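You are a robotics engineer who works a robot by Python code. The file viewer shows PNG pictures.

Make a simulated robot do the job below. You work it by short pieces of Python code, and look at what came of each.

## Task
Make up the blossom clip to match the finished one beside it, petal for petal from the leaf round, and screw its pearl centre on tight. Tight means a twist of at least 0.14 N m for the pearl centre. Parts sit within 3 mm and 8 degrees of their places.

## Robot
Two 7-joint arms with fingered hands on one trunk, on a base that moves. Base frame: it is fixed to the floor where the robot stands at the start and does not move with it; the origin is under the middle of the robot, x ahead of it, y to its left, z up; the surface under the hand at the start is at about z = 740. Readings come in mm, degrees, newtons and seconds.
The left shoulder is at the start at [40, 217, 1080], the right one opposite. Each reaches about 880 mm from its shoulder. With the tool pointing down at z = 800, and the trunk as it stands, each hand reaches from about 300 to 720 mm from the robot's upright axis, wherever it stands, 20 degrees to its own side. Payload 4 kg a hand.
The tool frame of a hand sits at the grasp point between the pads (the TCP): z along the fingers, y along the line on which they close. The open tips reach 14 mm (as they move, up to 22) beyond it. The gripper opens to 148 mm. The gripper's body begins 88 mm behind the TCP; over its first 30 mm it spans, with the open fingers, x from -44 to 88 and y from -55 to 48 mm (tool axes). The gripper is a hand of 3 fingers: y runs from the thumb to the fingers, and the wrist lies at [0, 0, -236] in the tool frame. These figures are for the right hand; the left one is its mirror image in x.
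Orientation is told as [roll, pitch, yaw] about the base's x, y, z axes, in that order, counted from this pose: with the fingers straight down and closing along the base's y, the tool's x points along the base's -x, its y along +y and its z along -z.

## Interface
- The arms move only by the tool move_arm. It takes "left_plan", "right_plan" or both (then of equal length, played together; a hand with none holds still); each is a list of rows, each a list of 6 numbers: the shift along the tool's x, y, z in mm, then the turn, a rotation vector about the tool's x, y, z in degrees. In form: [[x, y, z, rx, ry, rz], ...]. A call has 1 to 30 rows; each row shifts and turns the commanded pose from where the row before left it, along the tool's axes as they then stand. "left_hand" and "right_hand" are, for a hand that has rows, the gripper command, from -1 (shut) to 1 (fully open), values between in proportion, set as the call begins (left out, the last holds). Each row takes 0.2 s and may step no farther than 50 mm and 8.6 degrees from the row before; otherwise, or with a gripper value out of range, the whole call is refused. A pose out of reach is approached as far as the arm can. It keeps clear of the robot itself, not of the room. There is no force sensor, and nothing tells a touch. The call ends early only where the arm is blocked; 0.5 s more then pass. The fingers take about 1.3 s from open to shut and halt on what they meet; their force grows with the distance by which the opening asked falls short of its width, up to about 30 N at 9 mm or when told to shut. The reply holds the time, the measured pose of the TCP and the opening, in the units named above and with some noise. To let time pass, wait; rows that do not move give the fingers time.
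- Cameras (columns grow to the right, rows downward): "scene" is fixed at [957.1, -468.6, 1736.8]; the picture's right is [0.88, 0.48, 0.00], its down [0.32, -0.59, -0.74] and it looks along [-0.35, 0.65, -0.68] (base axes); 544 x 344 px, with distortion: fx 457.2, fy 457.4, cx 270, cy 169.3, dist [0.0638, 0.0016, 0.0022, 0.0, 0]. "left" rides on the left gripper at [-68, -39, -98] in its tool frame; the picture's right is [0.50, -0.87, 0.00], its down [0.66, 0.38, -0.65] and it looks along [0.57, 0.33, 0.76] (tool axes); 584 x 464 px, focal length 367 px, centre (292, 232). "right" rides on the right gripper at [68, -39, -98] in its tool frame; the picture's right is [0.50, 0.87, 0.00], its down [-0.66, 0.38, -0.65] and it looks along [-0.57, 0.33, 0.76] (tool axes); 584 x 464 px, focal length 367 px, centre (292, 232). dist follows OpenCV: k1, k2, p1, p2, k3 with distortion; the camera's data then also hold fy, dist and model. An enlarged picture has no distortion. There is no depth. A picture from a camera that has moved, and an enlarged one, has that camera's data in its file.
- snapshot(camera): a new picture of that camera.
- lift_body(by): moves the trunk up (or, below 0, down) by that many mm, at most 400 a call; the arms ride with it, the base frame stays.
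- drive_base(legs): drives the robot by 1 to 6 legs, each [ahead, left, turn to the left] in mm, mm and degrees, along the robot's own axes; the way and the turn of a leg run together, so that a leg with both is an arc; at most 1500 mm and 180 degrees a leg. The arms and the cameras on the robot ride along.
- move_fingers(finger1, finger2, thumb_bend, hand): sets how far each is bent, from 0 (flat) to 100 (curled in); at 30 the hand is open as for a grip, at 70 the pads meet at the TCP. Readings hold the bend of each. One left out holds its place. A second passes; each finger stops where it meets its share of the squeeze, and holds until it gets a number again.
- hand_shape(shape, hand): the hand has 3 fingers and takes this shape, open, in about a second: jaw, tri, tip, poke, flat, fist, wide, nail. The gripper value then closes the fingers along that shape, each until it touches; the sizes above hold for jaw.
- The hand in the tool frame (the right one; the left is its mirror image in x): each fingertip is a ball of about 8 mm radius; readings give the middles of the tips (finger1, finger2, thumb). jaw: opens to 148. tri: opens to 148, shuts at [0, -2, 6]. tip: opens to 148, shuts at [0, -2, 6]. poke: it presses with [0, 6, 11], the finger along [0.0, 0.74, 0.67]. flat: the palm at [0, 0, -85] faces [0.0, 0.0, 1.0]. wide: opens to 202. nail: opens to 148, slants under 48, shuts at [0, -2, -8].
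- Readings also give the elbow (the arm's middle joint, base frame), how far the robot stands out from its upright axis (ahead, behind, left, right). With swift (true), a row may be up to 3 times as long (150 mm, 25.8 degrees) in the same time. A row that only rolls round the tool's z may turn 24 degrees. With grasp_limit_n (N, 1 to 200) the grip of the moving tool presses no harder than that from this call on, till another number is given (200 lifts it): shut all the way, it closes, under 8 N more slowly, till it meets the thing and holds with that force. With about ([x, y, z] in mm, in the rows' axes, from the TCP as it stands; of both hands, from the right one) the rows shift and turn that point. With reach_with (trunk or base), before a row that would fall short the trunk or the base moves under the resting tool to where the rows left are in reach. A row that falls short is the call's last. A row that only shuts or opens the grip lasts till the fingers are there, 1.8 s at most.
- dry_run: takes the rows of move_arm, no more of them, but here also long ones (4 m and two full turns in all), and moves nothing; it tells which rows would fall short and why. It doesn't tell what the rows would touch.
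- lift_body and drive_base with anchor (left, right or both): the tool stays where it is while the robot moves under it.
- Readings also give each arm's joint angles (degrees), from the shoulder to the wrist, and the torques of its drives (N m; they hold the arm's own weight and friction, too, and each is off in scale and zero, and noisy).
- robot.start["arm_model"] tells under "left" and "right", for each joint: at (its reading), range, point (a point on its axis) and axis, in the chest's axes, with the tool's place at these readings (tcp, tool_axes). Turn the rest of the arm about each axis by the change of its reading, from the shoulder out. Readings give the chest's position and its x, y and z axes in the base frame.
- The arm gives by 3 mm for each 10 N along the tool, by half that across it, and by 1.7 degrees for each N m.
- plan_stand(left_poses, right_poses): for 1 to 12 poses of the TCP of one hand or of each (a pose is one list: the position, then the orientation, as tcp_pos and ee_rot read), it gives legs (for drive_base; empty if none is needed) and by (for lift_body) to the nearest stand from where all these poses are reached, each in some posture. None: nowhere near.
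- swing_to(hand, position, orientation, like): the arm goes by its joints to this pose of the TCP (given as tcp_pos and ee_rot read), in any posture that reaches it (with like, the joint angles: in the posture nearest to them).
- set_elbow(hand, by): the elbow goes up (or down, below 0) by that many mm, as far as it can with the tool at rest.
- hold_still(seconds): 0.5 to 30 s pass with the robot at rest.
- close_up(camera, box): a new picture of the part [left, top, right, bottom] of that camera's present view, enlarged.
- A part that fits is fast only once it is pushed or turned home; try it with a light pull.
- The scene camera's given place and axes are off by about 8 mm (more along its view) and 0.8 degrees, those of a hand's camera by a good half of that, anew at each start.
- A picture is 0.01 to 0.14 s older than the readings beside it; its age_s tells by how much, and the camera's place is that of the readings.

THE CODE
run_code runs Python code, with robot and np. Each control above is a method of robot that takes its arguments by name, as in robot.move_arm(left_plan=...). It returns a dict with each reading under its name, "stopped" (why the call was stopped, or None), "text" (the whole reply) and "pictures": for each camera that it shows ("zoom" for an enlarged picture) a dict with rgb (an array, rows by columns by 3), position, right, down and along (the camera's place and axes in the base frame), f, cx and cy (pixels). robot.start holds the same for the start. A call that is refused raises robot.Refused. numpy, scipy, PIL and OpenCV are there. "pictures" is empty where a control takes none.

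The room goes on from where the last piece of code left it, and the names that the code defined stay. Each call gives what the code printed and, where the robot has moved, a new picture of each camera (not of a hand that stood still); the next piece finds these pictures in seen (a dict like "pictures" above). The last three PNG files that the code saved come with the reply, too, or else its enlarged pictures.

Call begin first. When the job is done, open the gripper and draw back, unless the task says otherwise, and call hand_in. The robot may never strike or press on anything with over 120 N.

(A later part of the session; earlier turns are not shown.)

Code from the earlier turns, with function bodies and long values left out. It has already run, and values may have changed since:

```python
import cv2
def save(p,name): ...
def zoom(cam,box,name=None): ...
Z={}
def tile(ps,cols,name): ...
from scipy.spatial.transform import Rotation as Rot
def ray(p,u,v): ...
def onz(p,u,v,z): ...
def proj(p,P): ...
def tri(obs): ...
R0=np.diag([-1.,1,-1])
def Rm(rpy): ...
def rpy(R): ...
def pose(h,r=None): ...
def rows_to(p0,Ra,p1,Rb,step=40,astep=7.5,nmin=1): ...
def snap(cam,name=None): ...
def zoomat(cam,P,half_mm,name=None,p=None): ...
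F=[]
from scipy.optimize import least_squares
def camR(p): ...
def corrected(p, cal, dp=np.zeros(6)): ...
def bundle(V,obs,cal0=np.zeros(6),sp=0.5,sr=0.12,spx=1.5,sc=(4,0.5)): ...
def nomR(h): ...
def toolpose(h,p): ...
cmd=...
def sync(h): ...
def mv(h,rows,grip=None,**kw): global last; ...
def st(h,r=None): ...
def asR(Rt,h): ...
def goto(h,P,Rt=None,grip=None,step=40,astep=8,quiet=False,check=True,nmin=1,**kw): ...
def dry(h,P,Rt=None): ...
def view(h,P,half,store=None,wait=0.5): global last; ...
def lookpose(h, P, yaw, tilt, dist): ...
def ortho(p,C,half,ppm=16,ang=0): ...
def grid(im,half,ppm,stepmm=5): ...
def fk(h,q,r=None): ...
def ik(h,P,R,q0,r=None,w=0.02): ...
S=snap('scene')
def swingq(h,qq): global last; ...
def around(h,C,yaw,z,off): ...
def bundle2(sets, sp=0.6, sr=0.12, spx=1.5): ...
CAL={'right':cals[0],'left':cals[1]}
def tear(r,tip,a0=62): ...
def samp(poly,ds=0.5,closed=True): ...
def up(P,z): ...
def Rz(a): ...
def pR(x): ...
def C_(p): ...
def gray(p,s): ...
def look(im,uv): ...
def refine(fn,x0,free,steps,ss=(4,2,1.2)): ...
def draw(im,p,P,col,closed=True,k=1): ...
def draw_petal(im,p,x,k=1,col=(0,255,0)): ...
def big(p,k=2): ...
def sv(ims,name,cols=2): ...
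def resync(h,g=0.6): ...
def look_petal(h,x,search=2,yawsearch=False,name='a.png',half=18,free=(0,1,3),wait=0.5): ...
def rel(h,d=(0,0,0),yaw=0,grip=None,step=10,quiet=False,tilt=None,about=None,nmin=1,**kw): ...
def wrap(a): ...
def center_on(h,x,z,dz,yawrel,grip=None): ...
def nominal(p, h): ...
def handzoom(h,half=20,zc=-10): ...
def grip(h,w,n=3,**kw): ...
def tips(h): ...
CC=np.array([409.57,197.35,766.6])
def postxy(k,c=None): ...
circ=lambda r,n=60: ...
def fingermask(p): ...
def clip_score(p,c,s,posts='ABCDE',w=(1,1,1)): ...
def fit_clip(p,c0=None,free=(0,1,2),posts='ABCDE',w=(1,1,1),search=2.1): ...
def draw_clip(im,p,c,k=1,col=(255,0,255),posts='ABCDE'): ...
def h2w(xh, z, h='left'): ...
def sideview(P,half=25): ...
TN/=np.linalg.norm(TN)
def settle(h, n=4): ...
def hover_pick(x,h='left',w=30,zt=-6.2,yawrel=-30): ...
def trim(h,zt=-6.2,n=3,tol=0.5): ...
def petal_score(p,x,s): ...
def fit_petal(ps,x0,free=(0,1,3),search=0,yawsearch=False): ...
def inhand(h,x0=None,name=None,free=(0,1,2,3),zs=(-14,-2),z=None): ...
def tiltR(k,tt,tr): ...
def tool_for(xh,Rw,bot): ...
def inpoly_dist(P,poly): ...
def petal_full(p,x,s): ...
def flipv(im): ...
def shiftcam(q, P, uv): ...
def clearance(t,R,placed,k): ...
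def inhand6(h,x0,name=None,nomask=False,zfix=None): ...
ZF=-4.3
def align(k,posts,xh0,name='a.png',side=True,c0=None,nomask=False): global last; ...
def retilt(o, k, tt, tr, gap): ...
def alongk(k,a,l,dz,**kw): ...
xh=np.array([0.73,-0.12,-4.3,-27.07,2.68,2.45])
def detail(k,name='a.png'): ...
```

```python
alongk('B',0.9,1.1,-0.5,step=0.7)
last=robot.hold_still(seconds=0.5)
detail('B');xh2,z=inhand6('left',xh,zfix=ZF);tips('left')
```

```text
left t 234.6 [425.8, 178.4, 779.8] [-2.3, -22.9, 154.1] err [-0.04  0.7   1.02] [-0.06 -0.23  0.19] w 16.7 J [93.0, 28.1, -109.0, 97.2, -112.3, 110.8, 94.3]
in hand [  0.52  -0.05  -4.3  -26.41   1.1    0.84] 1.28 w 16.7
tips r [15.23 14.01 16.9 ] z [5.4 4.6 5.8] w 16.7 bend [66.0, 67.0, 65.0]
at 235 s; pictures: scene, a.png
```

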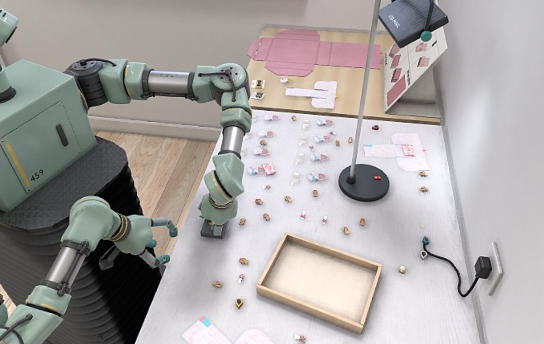

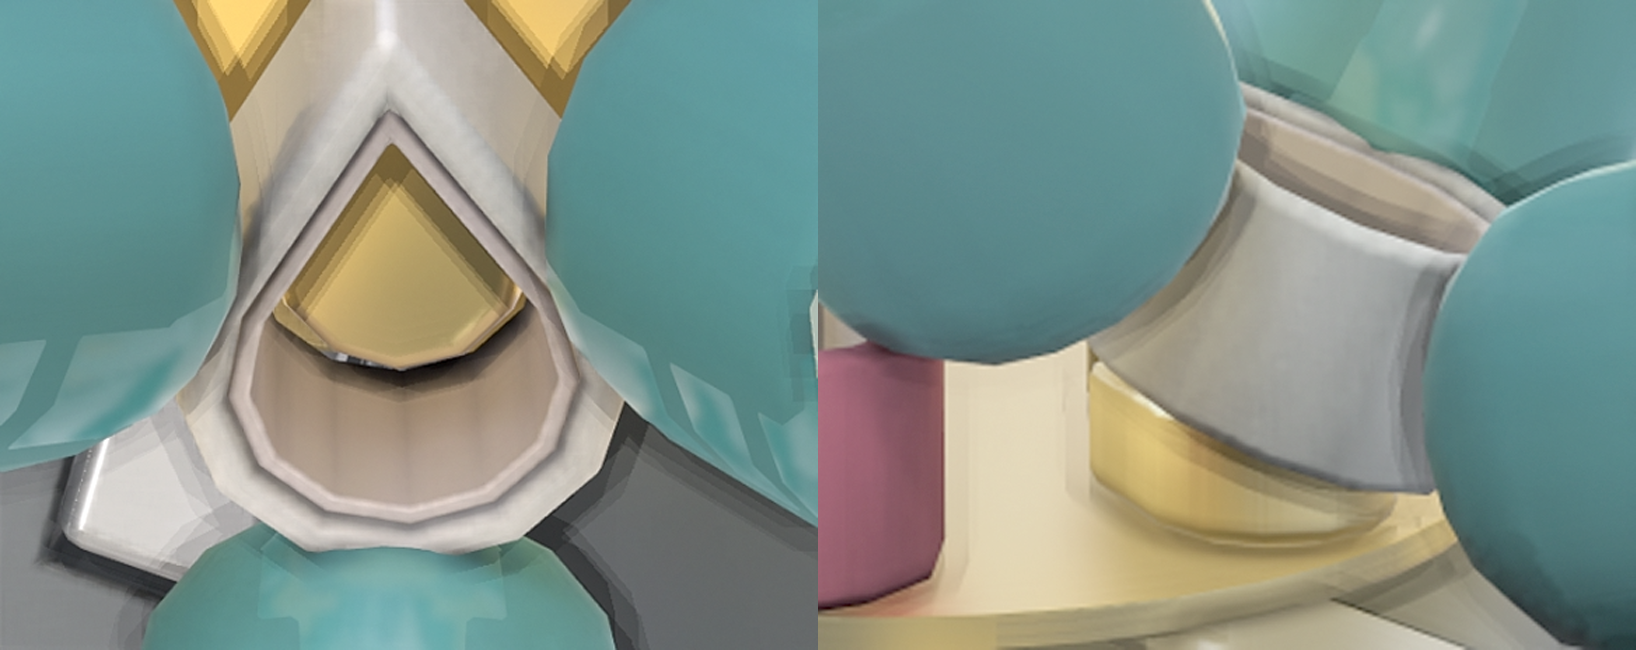

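```python
grip('left',24,n=6);tips('left');detail('B','b.png')
rel('left',[0,0,20],step=4)
def overview(name='a.png',half=36):
    z=C_(view('left',CC,half));qr=sideview(CC+[0,0,3],32);sv([z['rgb'],flipv(qr['rgb'])],name);return z
z=overview()
```

```text
tips r [19.7 20.  20.5] z [6.4 5.8 6.1] w 23.5 bend [64.0, 64.0, 64.0]
left t 238.4 [426.5, 177.8, 800.3] [-2.4, -22.9, 154.0] err [0.66 0.1  1.52] [ 0.02 -0.27  0.05] w 23.5 J [95.2, 28.4, -108.6, 98.0, -111.2, 112.5, 93.6]
at 239 s; pictures: scene, left, b.png, a.png
```

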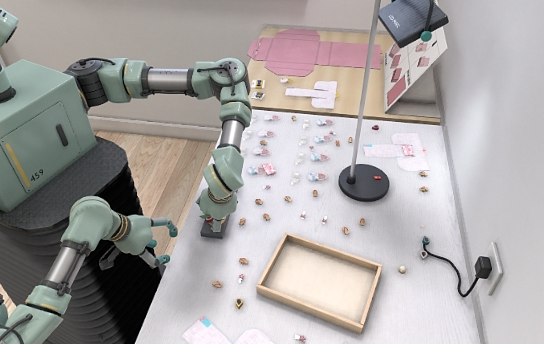

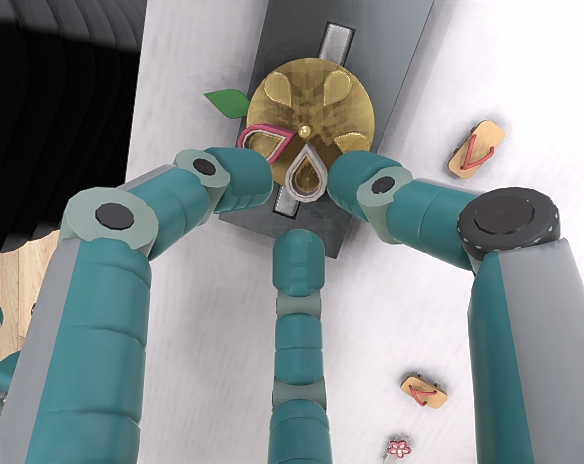

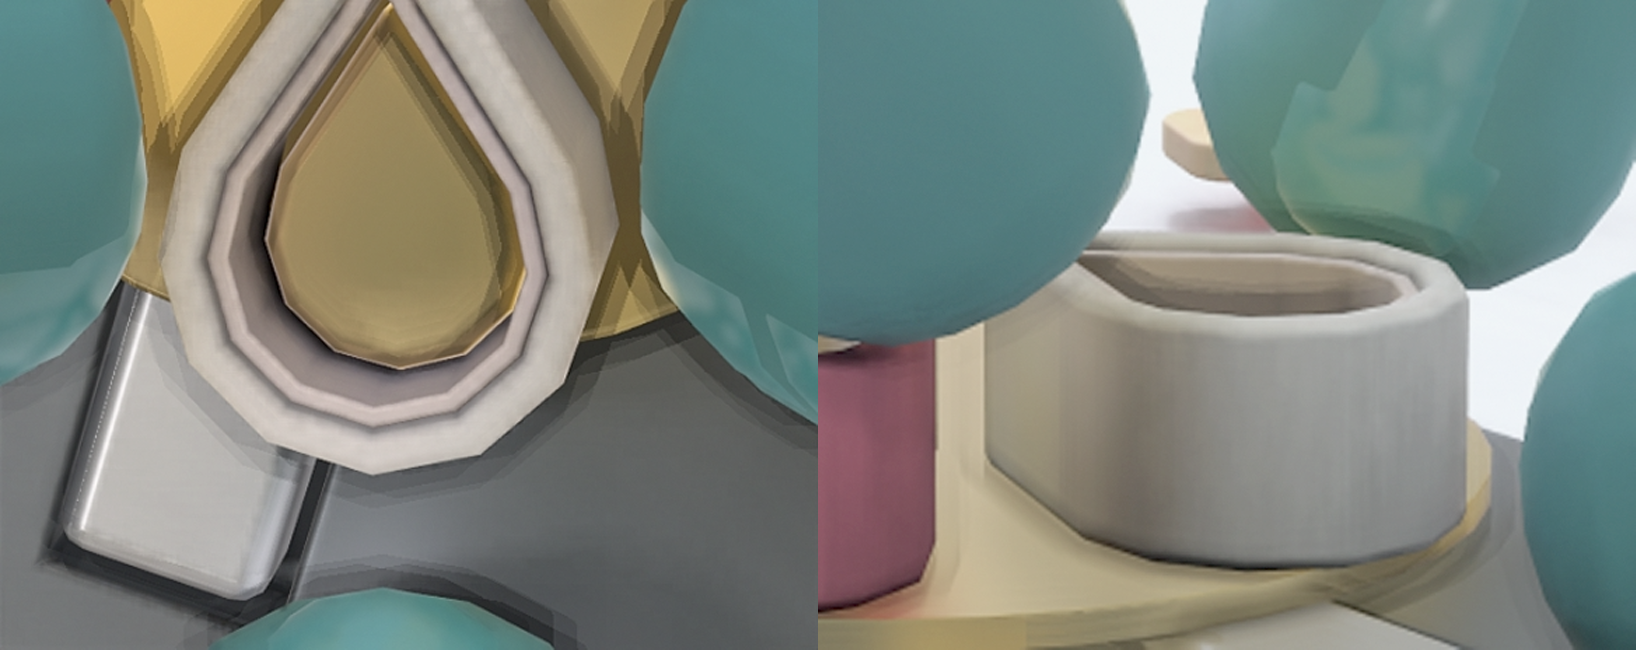

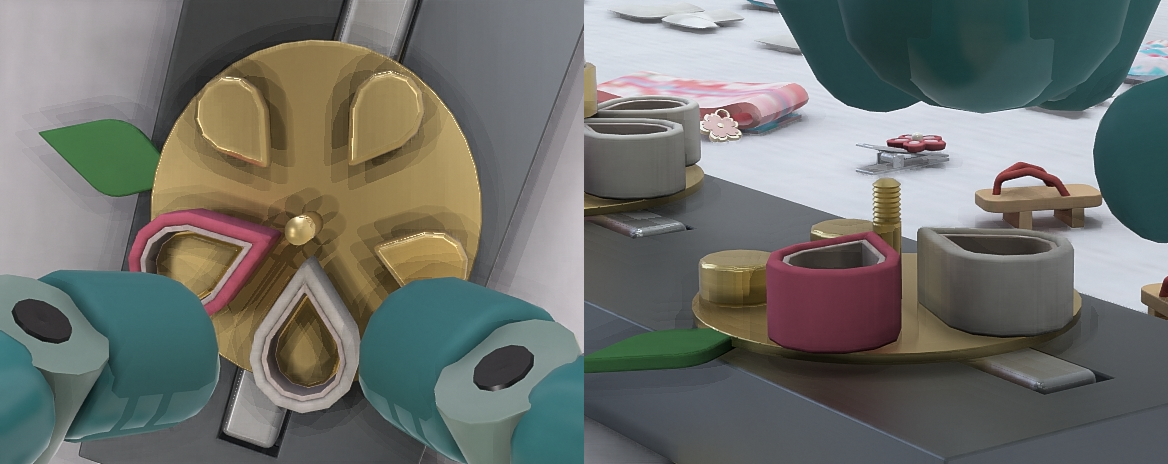

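```python
goto('right',cmd['right'][0]+[0,-50,80]);goto('right',[350,-230,1000],[0,0,90],-0.5)
goto('left',cmd['left'][0]+[0,0,60],grip=0.3,grasp_limit_n=200)
goto('left',[450,230,930],[0,0,60]);goto('left',[480,230,950],[0,0,-30]);goto('left',[560,230,950],[0,-15,-100])
z=C_(view('left',[935,355,750],120));save(z,'a.png');zf=z
def leanR(yaw,lean,dirn=18.7):
    a=np.radians(dirn);return Rot.from_rotvec(np.array([np.sin(a),-np.cos(a),0])*lean,degrees=True).as_matrix()@Rm([0,0,yaw])
print(leanR(0,20)[:,2])
for lean in (5,10,15,20,25,30):
    ps=[[float(v) for v in np.r_[P,rpy(leanR(0,lean))]] for P in ([940,410,756],[945,360,756],[912,290,760])]
    print(lean,robot.plan_stand(left_poses=ps)['text'].replace('\n',' '))
```

```text
right t 240.7 [368.9, -16.3, 888.8] [18.0, -28.4, 35.5] err [1.7  2.17 0.45] [ 0.16 -0.2   0.05] w 52.1 J [70.9, 33.8, -65.0, 139.6, -137.7, 99.3, 119.6]
right t 242.8 [350.2, -229.7, 1001.8] [0.3, -0.1, 89.9] err [0.2 0.3 1.8] [ 0.1  0.3 -0.1] w 36.1 J [109.1, 52.6, -79.1, 128.1, -110.2, 128.6, 33.5]
left t 243.7 [426.3, 176.0, 860.3] [-2.4, -23.0, 154.1] err [ 0.46 -1.7   1.52] [ 0.07 -0.18  0.15] w 94.9 J [101.7, 28.9, -107.6, 99.0, -108.1, 117.7, 90.7]
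left t 246.8 [450.8, 229.2, 932.1] [0.0, 0.0, 59.8] err [ 0.8 -0.8  2.1] [ 0.  -0.  -0.2] w 95.7 J [115.5, 46.4, -108.2, 112.2, -105.3, 101.3, 0.6]
left t 249.5 [480.5, 229.6, 951.8] [0.2, 0.4, -30.0] err [ 0.5 -0.4  1.8] [ 0.37  0.25 -0.  ] w 95.7 J [120.6, 41.9, -114.5, 103.5, -99.4, 99.0, -95.0]
Traceback (most recent call last):
  File "code61", line 3, in <module>
    goto('left',[450,230,930],[0,0,60]);goto('left',[480,230,950],[0,0,-30]);goto('left',[560,230,950],[0,-15,-100])
                                                                             ~~~~^^^^^^^^^^^^^^^^^^^^^^^^^^^^^^^^^^^
  File "code11", line 30, in goto
    if not t.startswith('every'): raise RuntimeError(t)
                                  ^^^^^^^^^^^^^^^^^^^^^
RuntimeError: left hand would fall short: row 9 (row 9: joint 7 at its end (1 is at the shoulder); short by 9.0 mm and 8.0 degrees; another posture of the arm reaches the last pose; with reach_with the robot looks for a place from which the rows are in reach)
left fingertips at the last pose, as now bent (base frame): [[579.0, 176.0, 959.0], [596.0, 268.0, 934.0], [505.0, 237.0, 946.0]]
at 250 s; pictures: scene, right, left
```

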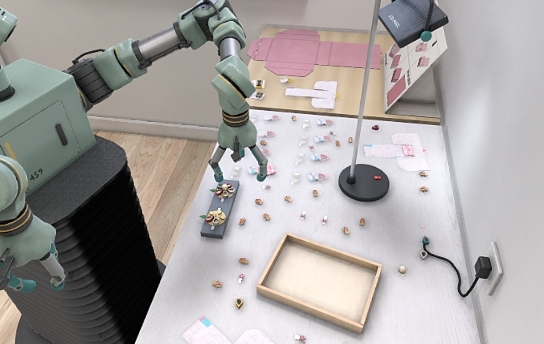

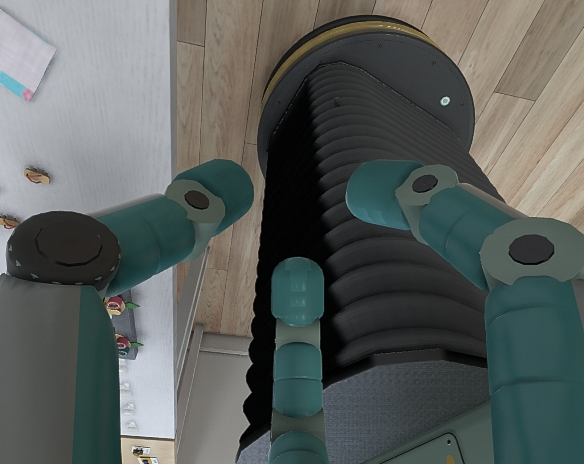

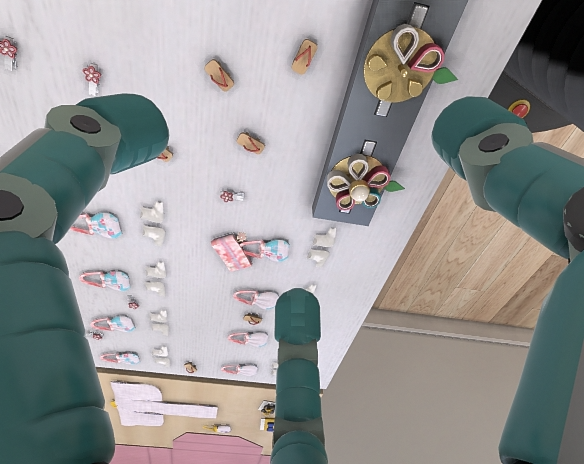

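```python
def leanR(yaw,lean,dirn=18.7):
    a=np.radians(dirn);return Rot.from_rotvec(np.array([np.sin(a),-np.cos(a),0])*lean,degrees=True).as_matrix()@Rm([0,0,yaw])
goto('left',[600,250,940],leanR(-90,15),0.8)
z=C_(view('left',[935,355,750],100));save(z,'a.png');zf=z
print(leanR(0,20)[:,2])
for lean in (5,10,15,20,25,30):
    ps=[[float(v) for v in np.r_[P,rpy(leanR(0,lean))]] for P in ([940,410,756],[945,360,756],[912,290,760])]
    print(lean,robot.plan_stand(left_poses=ps)['text'].replace('\n',' '))
```

```text
left t 251.7 [600.2, 249.5, 942.4] [14.1, 5.1, -89.7] err [ 0.2 -0.5  2.4] [ 0.34  0.14 -0.28] w 133.8 J [118.0, 34.9, -119.6, 88.3, -106.1, 86.5, -156.8]
[ 0.32  0.11 -0.94]
5 legs: None by: None
10 legs: [[150.0, 75.0, 0.0], [0.0, 0.0, -60.0]] by: -200.0
15 legs: [[150.0, 75.0, 0.0], [0.0, 0.0, -60.0]] by: -200.0
20 legs: [[150.0, 75.0, 0.0], [0.0, 0.0, -60.0]] by: -200.0
25 legs: [[150.0, 75.0, 0.0], [0.0, 0.0, -60.0]] by: -200.0
30 legs: [[150.0, 75.0, 0.0], [0.0, 0.0, -60.0]] by: -200.0
at 252 s; pictures: scene, left, a.png
```

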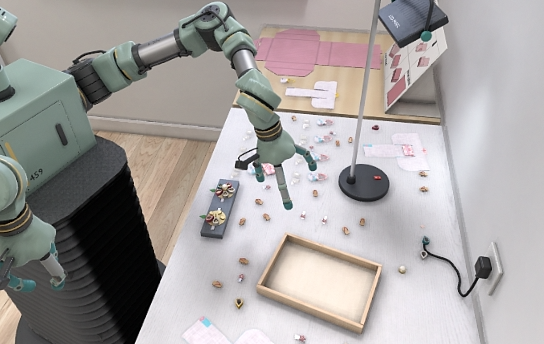

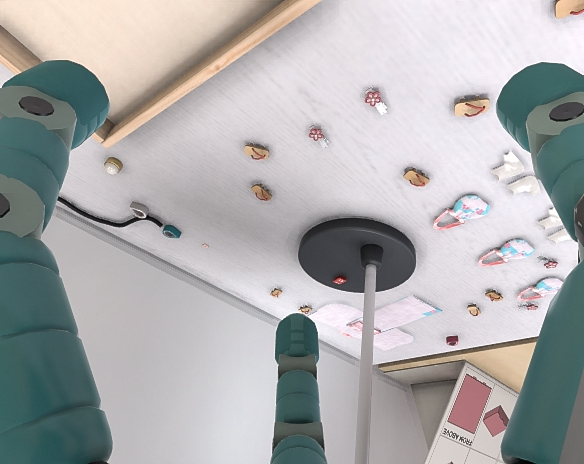

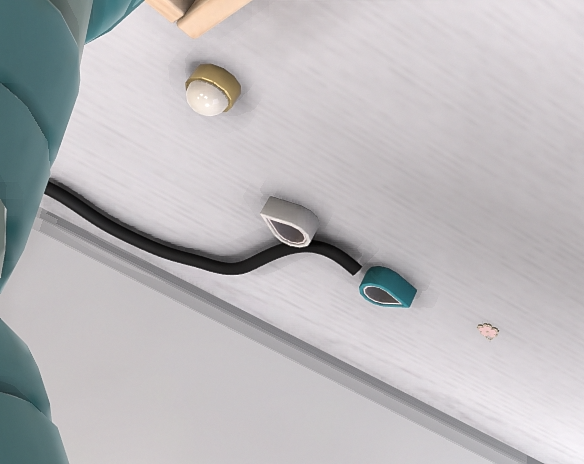

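```python
for n,u,v,zz in [('pearl',208,97,755),('white2',291,233,750.3),('white2 tip',262,212,750.3),('teal',379,293,750.3),('teal tip',409,306,750.3),('cord end',357,269,743),('cord',310,247,743),('cord',235,268,743),('cord',50,187,743),('tray',192,37,780),('wall',300,345,740)]:
    print(n,onz(zf,u,v,zz))
pf=F[-1];print('pole',onz(C_(pf),371,252,775),'pink2',onz(C_(pf),453,343,750.3))
pr=snap('right');pr['h']='right';q=C_(pr)
ims=[]
for zz in (150,250):
    im=ortho(q,[0,0,zz],350,1.0);cv2.circle(im,(350,350),276,(255,0,0),1);ims.append(grid(im,350,1.0,50))
sv(ims,'a.png')
Ls=last
for zz in (800,850,900): print(zz,[onz(S,u,v,zz)[:2] for u,v in [(95,135),(118,143),(128,158),(122,175)]])
```

```text
pearl [899.34 281.71 755.  ]
white2 [941.42 353.57 750.3 ]
white2 tip [942.66 338.6  750.3 ]
teal [935.06 400.49 750.3 ]
teal tip [928.14 413.21 750.3 ]
cord end [941.75 389.09 743.  ]
cord [951.41 368.96 743.  ]
cord [1003.32  366.1   743.  ]
cord [1041.14  291.66  743.  ]
tray [847.46 251.78 780.  ]
wall [1030.82  427.39  740.  ]
pole [678.83 493.22 775.  ] pink2 [661.53 817.44 750.3 ]
800 [array([-111.45,  297.05]), array([-18.21, 301.27]), array([ 59.07, 260.33]), array([ 95.61, 193.11])]
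850 [array([-54.42, 256.18]), array([ 33.85, 260.18]), array([107.01, 221.43]), array([141.59, 157.79])]
900 [array([  2.61, 215.32]), array([ 85.9 , 219.09]), array([154.94, 182.52]), array([187.57, 122.47])]
at 252 s; pictures: a.png
```

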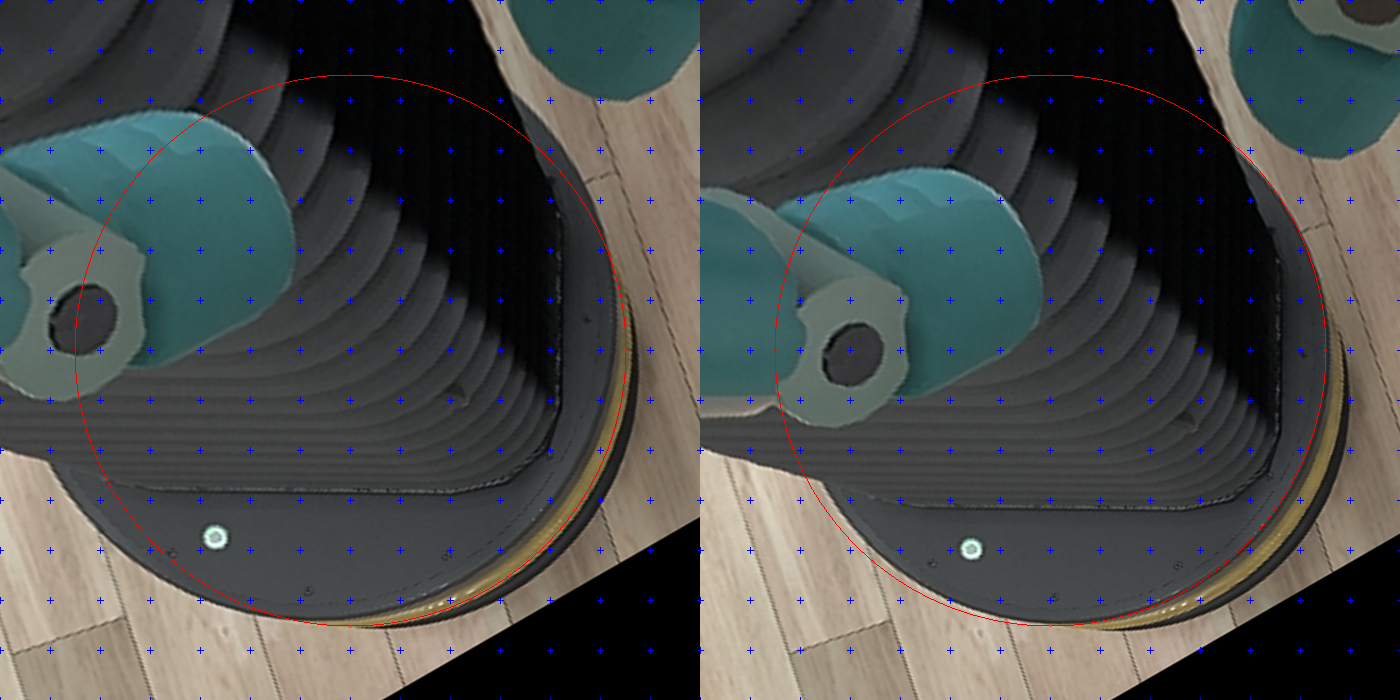

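```python
S=zoom('scene',[180,110,470,320]);S=dict(S)
# correct the scene camera on known points
kn=[([445.9,86,750.3],Z['b'][0],154,72),([399.2,602,750.3],Z['a'][0],280,175),([941.4,353.6,750.3],Z['b'][1],833-544,157),([935.1,400.5,750.3],Z['b'][1],845-544,90),([661.5,817,750.3],Z['a'][1],752-544,120)]
s=least_squares(lambda c:np.r_[np.concatenate([(proj(corrected(p,c),P)-[u,v])/3 for P,p,u,v in kn]),c[:3]/8,c[3:]/0.8],np.zeros(6));CAL['scene']=s.x;print(s.x,s.fun)
Sc=corrected(S,s.x)
im=ortho(Sc,[680,300,742],350,1.6);im=grid(im,350,1.6,50)
for k in range(-3,4):
    cv2.putText(im,str(680+100*k),(int((350+100*k)*1.6)-15,15),0,0.5,(255,0,0),1);cv2.putText(im,str(300+100*k),(0,int((350-100*k)*1.6)+5),0,0.5,(255,0,0),1)
sv([im],'a.png')
```

```text
[-2.51  5.66 14.36 -0.19 -0.4   0.75] [ 1.39 -0.3  -1.85  0.56 -0.43 -0.66 -0.97  1.07  1.81 -0.49 -0.31  0.71  1.8  -0.23 -0.5   0.94]
at 252 s; pictures: a.png
```

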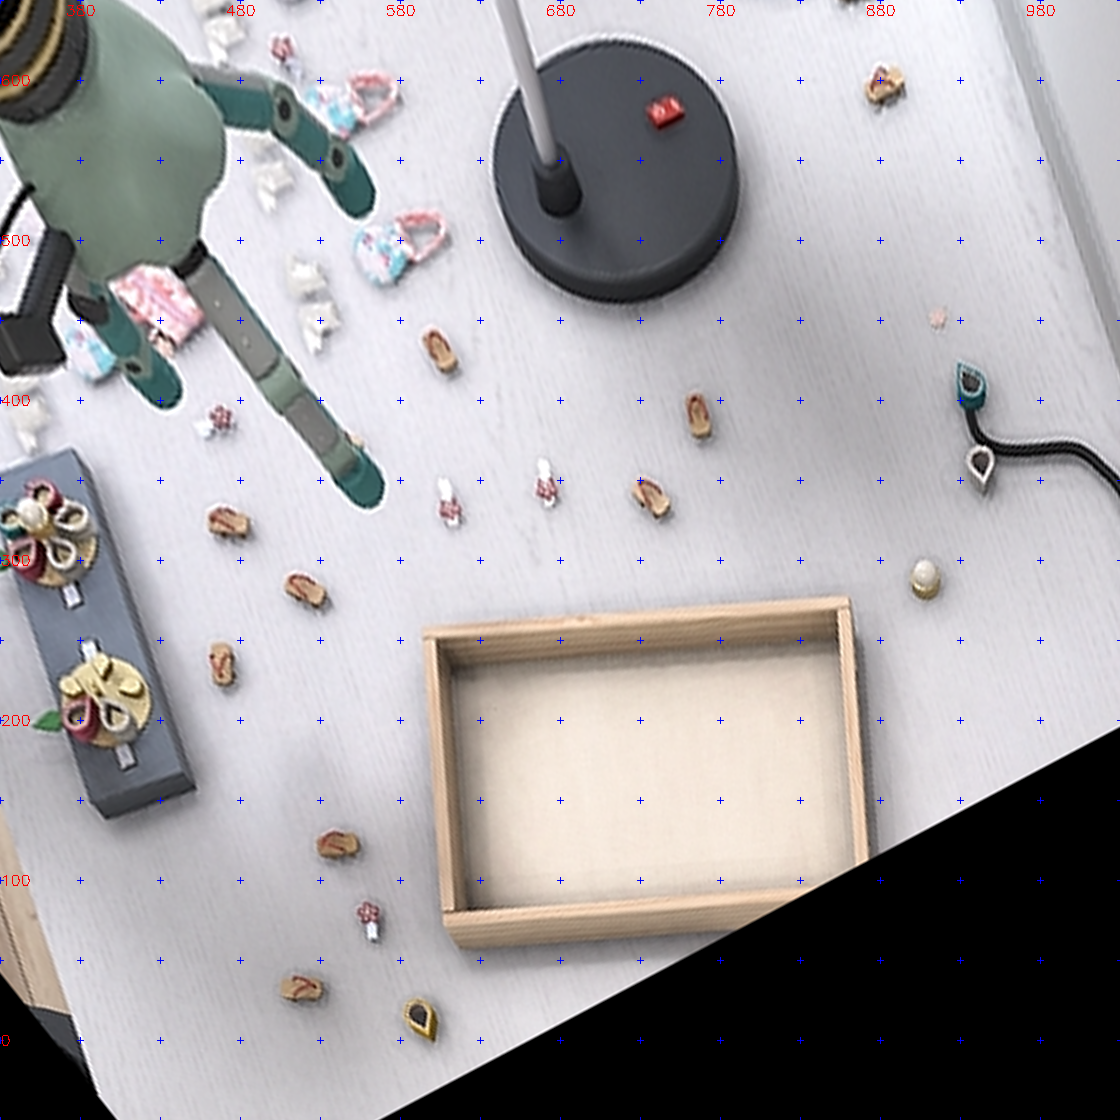

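```python
goto('left',[420,300,1000],[0,0,-20],-0.5)
def drive(legs):
    global last
    last=robot.drive_base(legs=legs); sync('left');sync('right')
    print(last['robot x, y, heading'],last['stopped'],last['chest position'],last['left_tcp_pos'],last['left_elbow'])
def drive_to(x,y,hd,turn_first=True):
    X0,Y0,H0=last['robot x, y, heading']
    if turn_first and abs(wrap(hd-H0))>0.7:
        drive([[0,0,float(wrap(hd-H0))]]);X0,Y0,H0=last['robot x, y, heading']
    d=Rz(-H0)@[x-X0,y-Y0,0]
    if np.hypot(*d[:2])>2: drive([[float(d[0]),float(d[1]),0]])
    H0=last['robot x, y, heading'][2]
    if not turn_first and abs(wrap(hd-H0))>0.7: drive([[0,0,float(wrap(hd-H0))]])
    X0,Y0,H0=last['robot x, y, heading'];print('axis to table edge',362.2-TN@[X0,Y0])
TL=np.array([-TN[1],TN[0]])
far=140*TN+58*TL; drive_to(far[0],far[1],-71.3)
```

```text
left t 254.7 [420.8, 300.9, 1001.0] [0.3, 0.0, -20.0] err [0.8 0.9 1. ] [ 0.28 -0.1  -0.  ] w 35.6 J [132.6, 54.8, -117.2, 111.8, -100.7, 109.4, -94.0]
[-1.7, 0.2, -72.2] None [0.6, -4.3, 1078.8] [414.8, -307.6, 1001.3] [542.1, -57.0, 1231.2]
[116.3, 99.7, -72.2] None [114.1, 95.7, 1080.3] [528.8, -209.0, 1002.5] [657.4, 43.7, 1226.3]
axis to table edge 220.05991552998017
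at 260 s; pictures: scene, right, left
```

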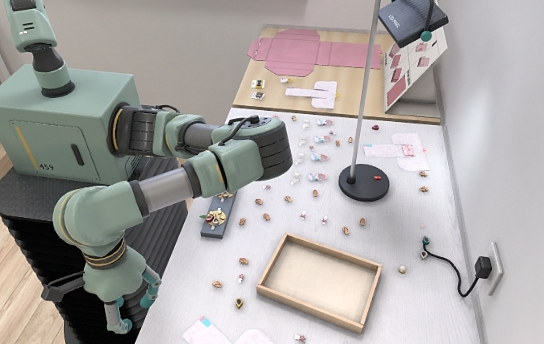

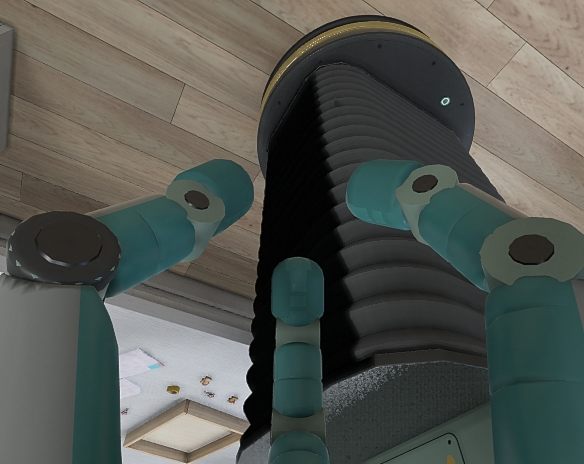

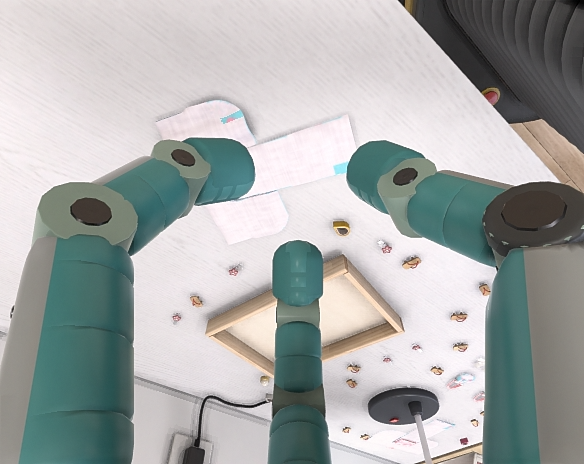

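```python
goto('left',[420,-200,980],[0,0,-42],0.6)
p=snap('left');p['h']='left';q=C_(p);im=big(p)
b=np.array(last['robot x, y, heading'][:2])
for n,col in ((362.2,(255,0,0)),(b@TN+158,(0,255,0)),(b@TN+180,(255,255,0))):
    draw(im,q,np.array([np.r_[n*TN+l*TL,740] for l in (-200,300)]),col,closed=False,k=2)
sv([im],'a.png')
```

```text
left t 262.0 [422.0, -198.8, 978.1] [-0.2, 0.0, -41.8] err [ 2.   1.2 -1.9] [-0.15  0.13  0.2 ] w 116.0 J [123.4, 46.6, -104.6, 124.6, -98.4, 103.6, -17.8]
at 262 s; pictures: scene, left, a.png
```

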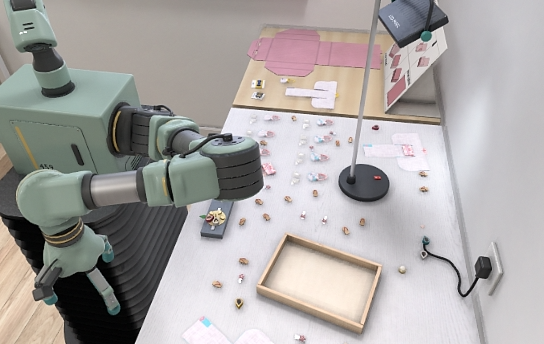

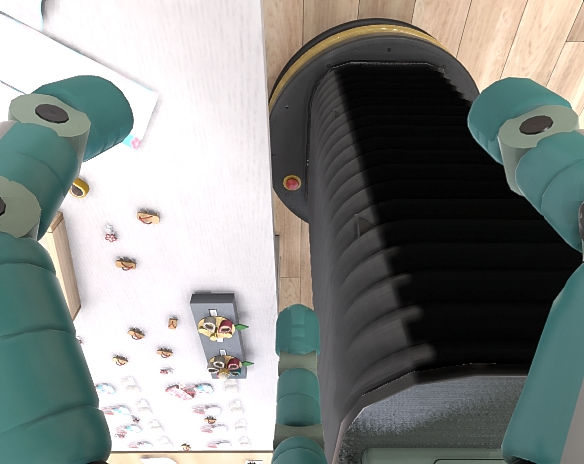

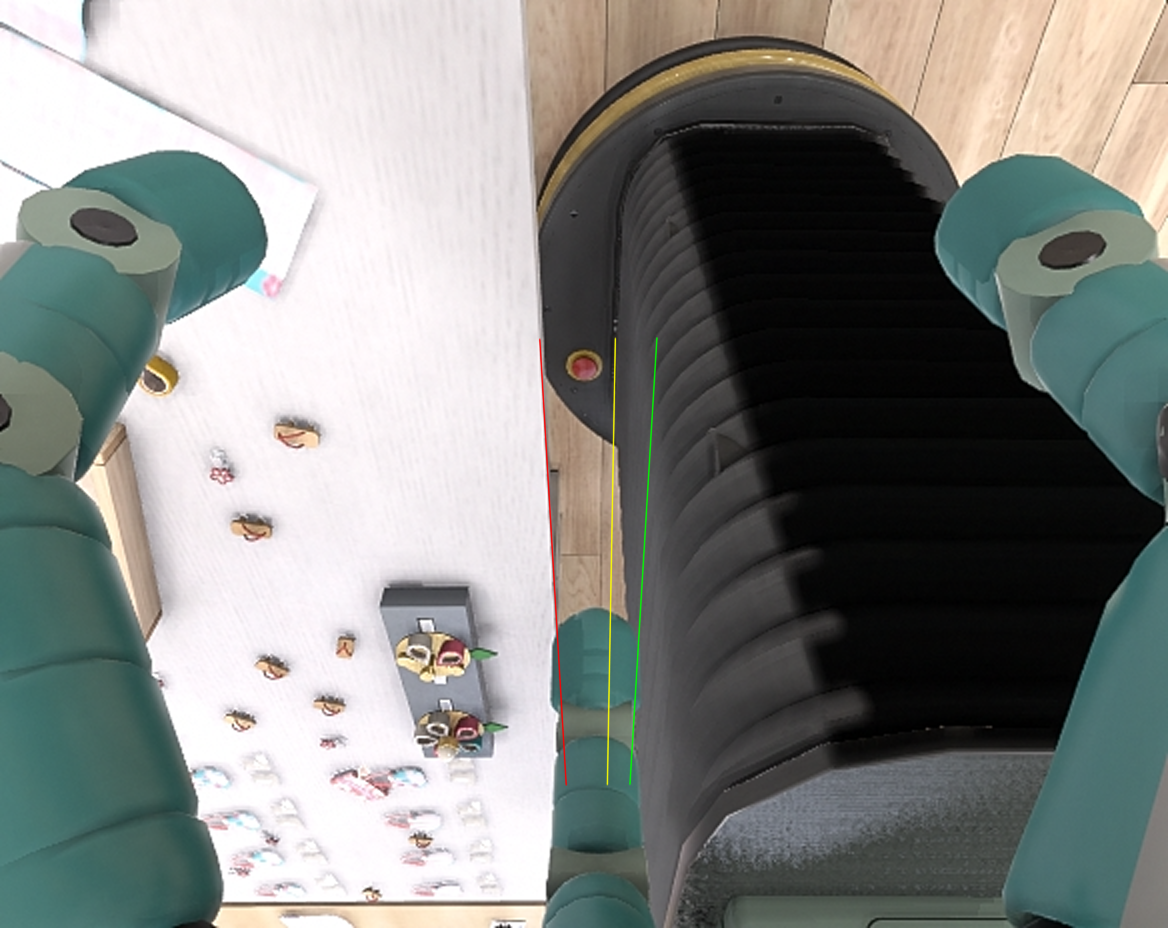

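```python
drive([[0,34,0]]);print(362.2-TN@last['robot x, y, heading'][:2])
goto('left',[620,0,1000],[0,0,-20],-0.5)
last=robot.lift_body(by=-80);sync('left');sync('right');print(last['chest position'],last['stopped'],last['left_elbow']);st('left');st('right')
goto('left',[780,220,900],[0,0,-20]);print(last['left_elbow'])
goto('left',[890,300,860],[0,0,-20]);print(last['left_elbow'])
for P in ([941,354,754],[935,400,754],[899,282,760],[941,354,830],[935,400,830]):
    for lean in (0,6): print(P,lean,dry('left',P,leanR(-20,lean))[:150])
```

```text
[148.1, 111.6, -72.1] None [148.2, 106.7, 1079.5] [455.0, -187.3, 978.3] [669.4, -8.1, 1222.9]
186.12306364273925
left t 265.9 [617.9, 2.0, 1000.1] [0.1, -0.2, -19.9] err [-2.1  2.   0.1] [ 0.03 -0.22  0.1 ] w 36.6 J [150.8, 89.3, -113.4, 132.2, -131.2, 157.6, -56.9]
[147.6, 107.1, 999.0] None [718.5, 226.7, 1027.7]
left t 267.5 [617.5, 2.0, 920.4] [0.1, -0.2, -19.9] err [0. 0. 0.] [0. 0. 0.] w 36.6 J [149.1, 89.2, -111.6, 132.1, -131.1, 157.7, -56.9]
right t 267.5 [35.7, -292.1, 921.3] [0.3, 0.0, 17.7] err [0. 0. 0.] [0. 0. 0.] w 36.1 J [109.2, 52.5, -79.4, 127.8, -110.3, 128.5, 33.4]
left t 272.0 [782.6, 218.6, 898.7] [-0.1, 0.0, -20.0] err [ 2.6 -1.4 -1.3] [-0.09  0.03  0.  ] w 36.8 J [72.4, 129.0, -62.1, 104.9, -119.4, 125.1, -101.8]
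[590.0, 417.2, 1077.5]
left t 273.2 [889.9, 298.1, 858.9] [-0.2, 0.2, -20.0] err [-0.1 -1.9 -1.1] [-0.12  0.26  0.  ] w 36.8 J [69.8, 122.5, -71.1, 72.6, -119.0, 116.5, -124.4]
[624.2, 388.1, 1069.2]
[941, 354, 754] 0 every row is in reach
[941, 354, 754] 6 every row is in reach
[935, 400, 754] 0 every row is in reach
[935, 400, 754] 6 every row is in reach
[899, 282, 760] 0 every row is in reach
[899, 282, 760] 6 every row is in reach
[941, 354, 830] 0 every row is in reach
[941, 354, 830] 6 every row is in reach
[935, 400, 830] 0 every row is in reach
[935, 400, 830] 6 every row is in reach
at 273 s; pictures: scene, right, left
```

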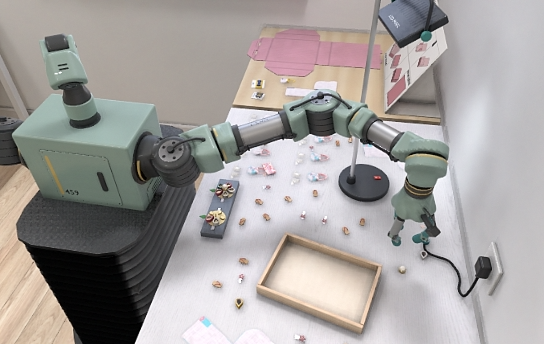

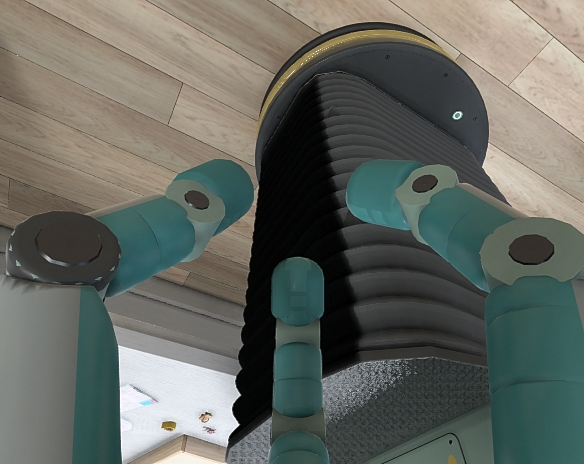

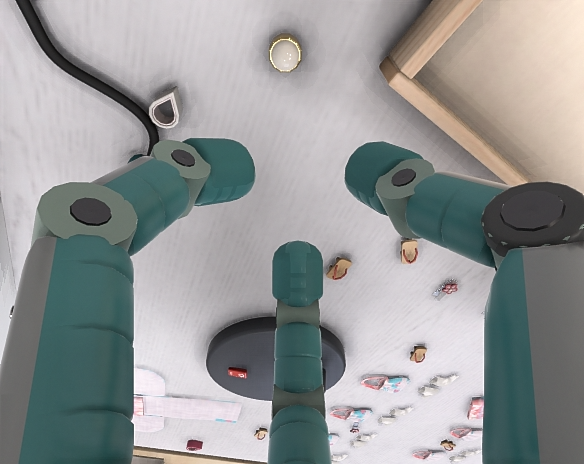

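```python
POLE=np.array([679,493.])
def polegap():
    pts=fk('left',last['left_joint angles'])[2];e=np.array(last['left_elbow']);out=[]
    for a,b in ((pts[1],e),(e,pts[5])):
        a,b=a[:2],b[:2];t=np.clip((POLE-a)@(b-a)/((b-a)@(b-a)),0,1);out.append(np.linalg.norm(a+t*(b-a)-POLE))
    print('elbow',e,'pole gap',np.round(out))
resync('left')
pe=C_(view('left',[899,282,750],20));save(pe,'c.png')
goto('left',[930,375,825],[0,0,-40],-0.3);polegap()
z=C_(view('left',[938,377,748],45));save(z,'a.png')
w2,s=fit_petal(z,[941.4,353.6,750.3,-85],search=5,yawsearch=True);print(w2,s)
tl,s=fit_petal(z,[935,400.5,750.3,119],search=5,yawsearch=True);print(tl,s)
im=grid(ortho(z,[938,377,743],45,9),45,9,10);sv([im],'b.png')
```

```text
left t 274.8 [932.3, 377.3, 826.5] [0.0, 0.1, -40.0] err [2.3 2.3 1.5] [0.06 0.08 0.  ] w 51.7 J [67.7, 116.4, -79.2, 45.7, -111.8, 109.6, -162.9]
elbow [ 652.4  359.8 1058.2] pole gap [136. 131.]
[940.94 354.1  750.3  -81.44] 1.4166487750770484
[935.01 402.71 750.3  122.05] 0.5882231180629444
at 275 s; pictures: scene, left, c.png, a.png, b.png
```

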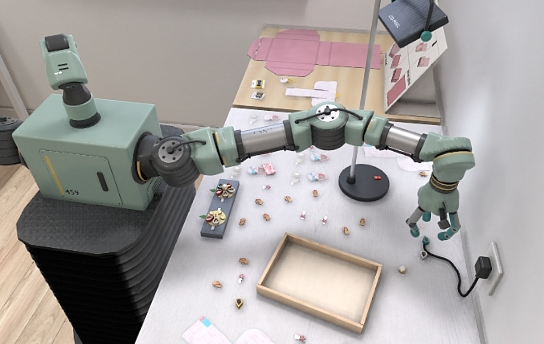

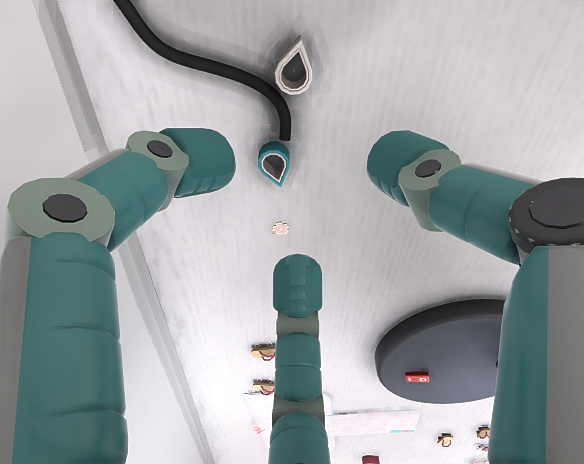

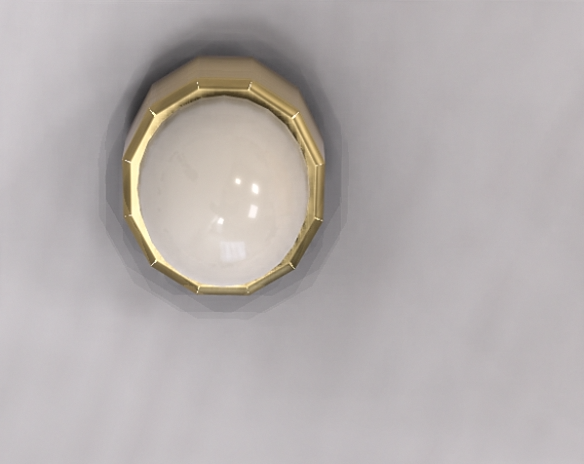

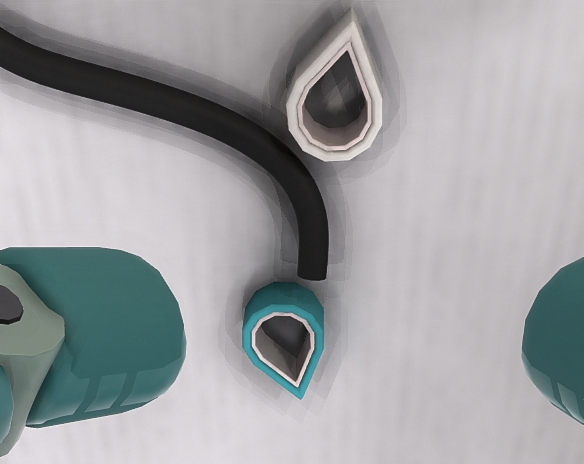

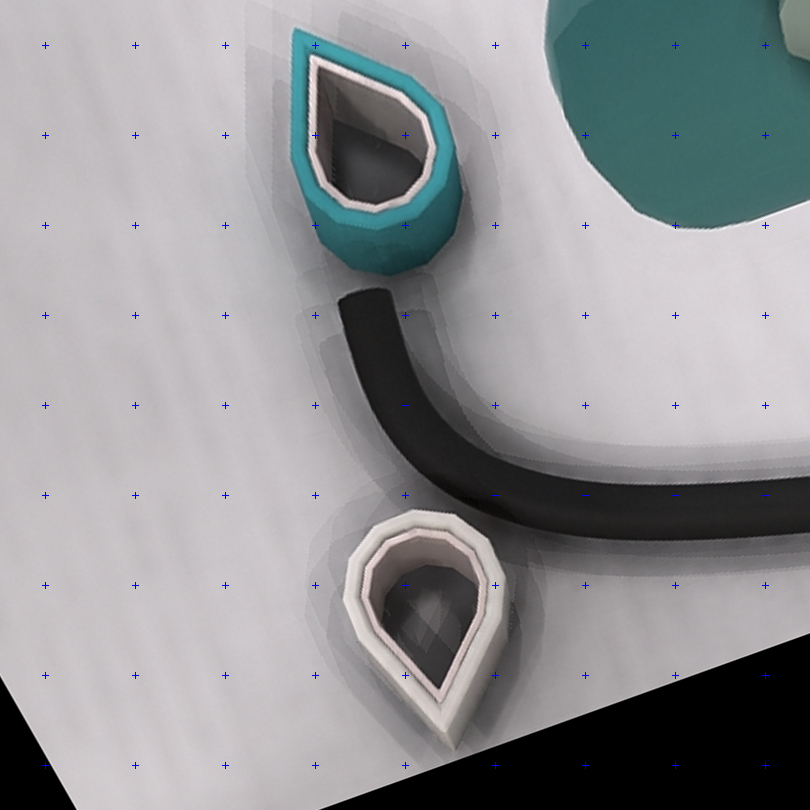

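```python
def inhand(h,x0=None,name=None,free=(0,1,2,3),zs=(-14,-2),z=None,yr=-29.):
    z=z or handzoom(h);q=nominal(z,h)
    if x0 is None:
        c=[(petal_score(q,np.array([dx,dy,zz,yr]),2.6),dx,dy,zz) for zz in np.arange(zs[0],zs[1],0.5) for dx in np.arange(-2,2.1,0.5) for dy in np.arange(-2,2.1,0.5)];c.sort(reverse=True)
        x,s=max([fit_petal(q,np.r_[k[1:],yr],free=(0,1,2,3)) for k in c[:4]],key=lambda t:t[1])
    else: x,s=fit_petal(q,np.array(x0[:4]),free=(0,1,2,3),search=1.2,yawsearch=False)
    print('in hand',x,round(s,2),'w',last[h+'_gripper_width'])
    if name:
        im=z['rgb'].copy();draw_petal(im,q,x);sv([im],name)
    return x,z
def trim(h,zt=-4.6,n=4,tol=0.45,yr=-29.):
    for i in range(n):
        xh,z=inhand(h,name='b.png',yr=yr)
        R=cmd[h][1]@R0.T;d=R@np.array([xh[0]-0.3,xh[1]+0.1,xh[2]-zt])
        if abs(xh[2]-zt)<tol and np.hypot(*d[:2])<0.9: break
        if i<n-1: rel(h,d*[0.7,0.7,0.85],quiet=True)
    return xh
def hover_pick(x,h='left',w=30,yawrel=-30,smin=0.5):
    resync(h)
    goto(h,[x[0],x[1],x[2]+50],[0,0,x[3]-yawrel],grip=w/74-1,grasp_limit_n=200)
    x,s,z=look_petal(h,x,search=3.6,half=22,name='a.png')
    if s<smin: raise RuntimeError('poor fit')
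    center_on(h,x,z,22,yawrel)
    x,s,z=look_petal(h,x,search=2.4,half=22,name='a.png')
    if s<smin: raise RuntimeError('poor fit')
    center_on(h,x,z,9.5,yawrel)
    return x
w2=hover_pick(w2,w=25,yawrel=-50);polegap()
xh=trim('left',zt=-4.6,yr=-50);tips('left')
```

```text
left t 276.2 [940.7, 355.0, 800.2] [0.0, 0.1, -31.5] err [-0.24  0.9  -0.1 ] [ 0.05  0.09 -0.06] w 24.3 J [74.5, 113.6, -82.8, 46.3, -115.5, 108.4, -151.0]
petal [941.18 355.49 750.3  -81.44] score 1.35 rel [  1.06  -0.02 -48.94] tool [940.12 355.51 799.24] in tool [-1.13  0.5  48.93] yaw rel -49.89
left t 277.8 [942.3, 355.0, 772.0] [0.0, 0.2, -31.6] err [ 0.3   0.92 -1.36] [ 0.1   0.17 -0.27] w 24.1 J [79.5, 113.1, -89.4, 46.6, -113.6, 104.4, -148.9]
petal [942.13 355.28 750.3  -82.11] score 1.22 rel [  0.52   1.14 -20.93] tool [941.6  354.14 771.23] in tool [ 0.07  1.22 20.93] yaw rel -50.55
left t 279.1 [942.6, 355.8, 760.5] [0.0, 0.2, -31.6] err [ 0.08  0.58 -1.44] [0.11 0.17 0.29] w 24.1 J [81.5, 112.7, -92.1, 46.0, -112.7, 102.7, -148.6]
elbow [ 660.8  352.9 1015.9] pole gap [141. 140.]
in hand [ -0.13  -0.11  -8.67 -50.52] 1.24 w 24.1
in hand [  0.17   0.    -5.75 -50.51] 1.24 w 24.1
in hand [  1.19  -0.09  -4.96 -50.64] 1.24 w 24.1
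tips r [20.16 20.81 21.2 ] z [6.  6.3 5.8] w 24.1 bend [63.0, 63.0, 64.0]
at 280 s; pictures: scene, left, a.png, b.png
```

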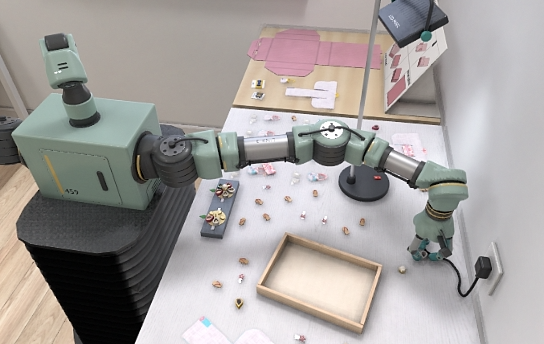

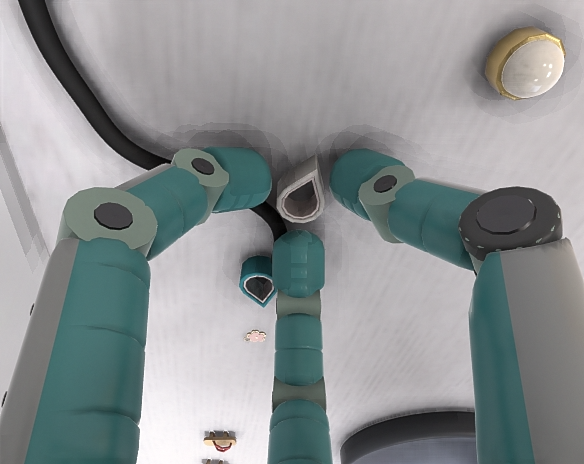

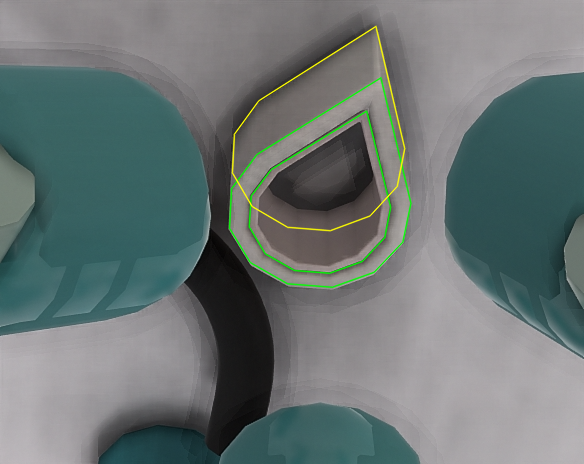

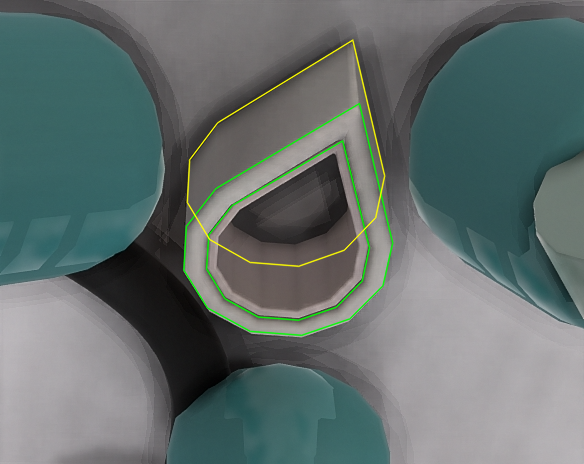

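```python
def pinch(xh,f=2,name='c.png'):
    global last
    T=[]
    grip('left',0,n=1,grasp_limit_n=f);last=robot.hold_still(seconds=0.7);tips('left');xh,z=inhand('left',xh);T.append(z)
    rel('left',[0,0,5],step=1.5,quiet=True);xh,z=inhand('left',xh);T.append(z)
    last=robot.hold_still(seconds=3);xh,z=inhand('left',xh);T.append(z);tips('left')
    tile(T,3,name);return xh
rel('left',[0,0,-0.6]);xh=pinch(xh)
```

```text
left t 280.8 [942.0, 354.2, 756.8] [0.0, 0.2, -31.5] err [-0.22 -1.29 -0.1 ] [0.11 0.17 0.39] w 24.1 J [82.2, 112.8, -93.2, 46.5, -112.4, 102.1, -147.9]
tips r [14.84 16.24 14.61] z [5.3 5.6 5.9] w 14.4 bend [66.0, 66.0, 67.0]
in hand [ -0.64   1.6   -5.53 -47.55] 0.34 w 14.4
in hand [ -0.26   2.49  -3.99 -44.69] 1.16 w 14.5
in hand [ -0.45   2.6   -4.36 -45.34] 1.15 w 14.5
tips r [14.84 16.24 14.61] z [5.3 5.6 5.9] w 14.5 bend [66.0, 66.0, 67.0]
at 287 s; pictures: scene, left, c.png
```

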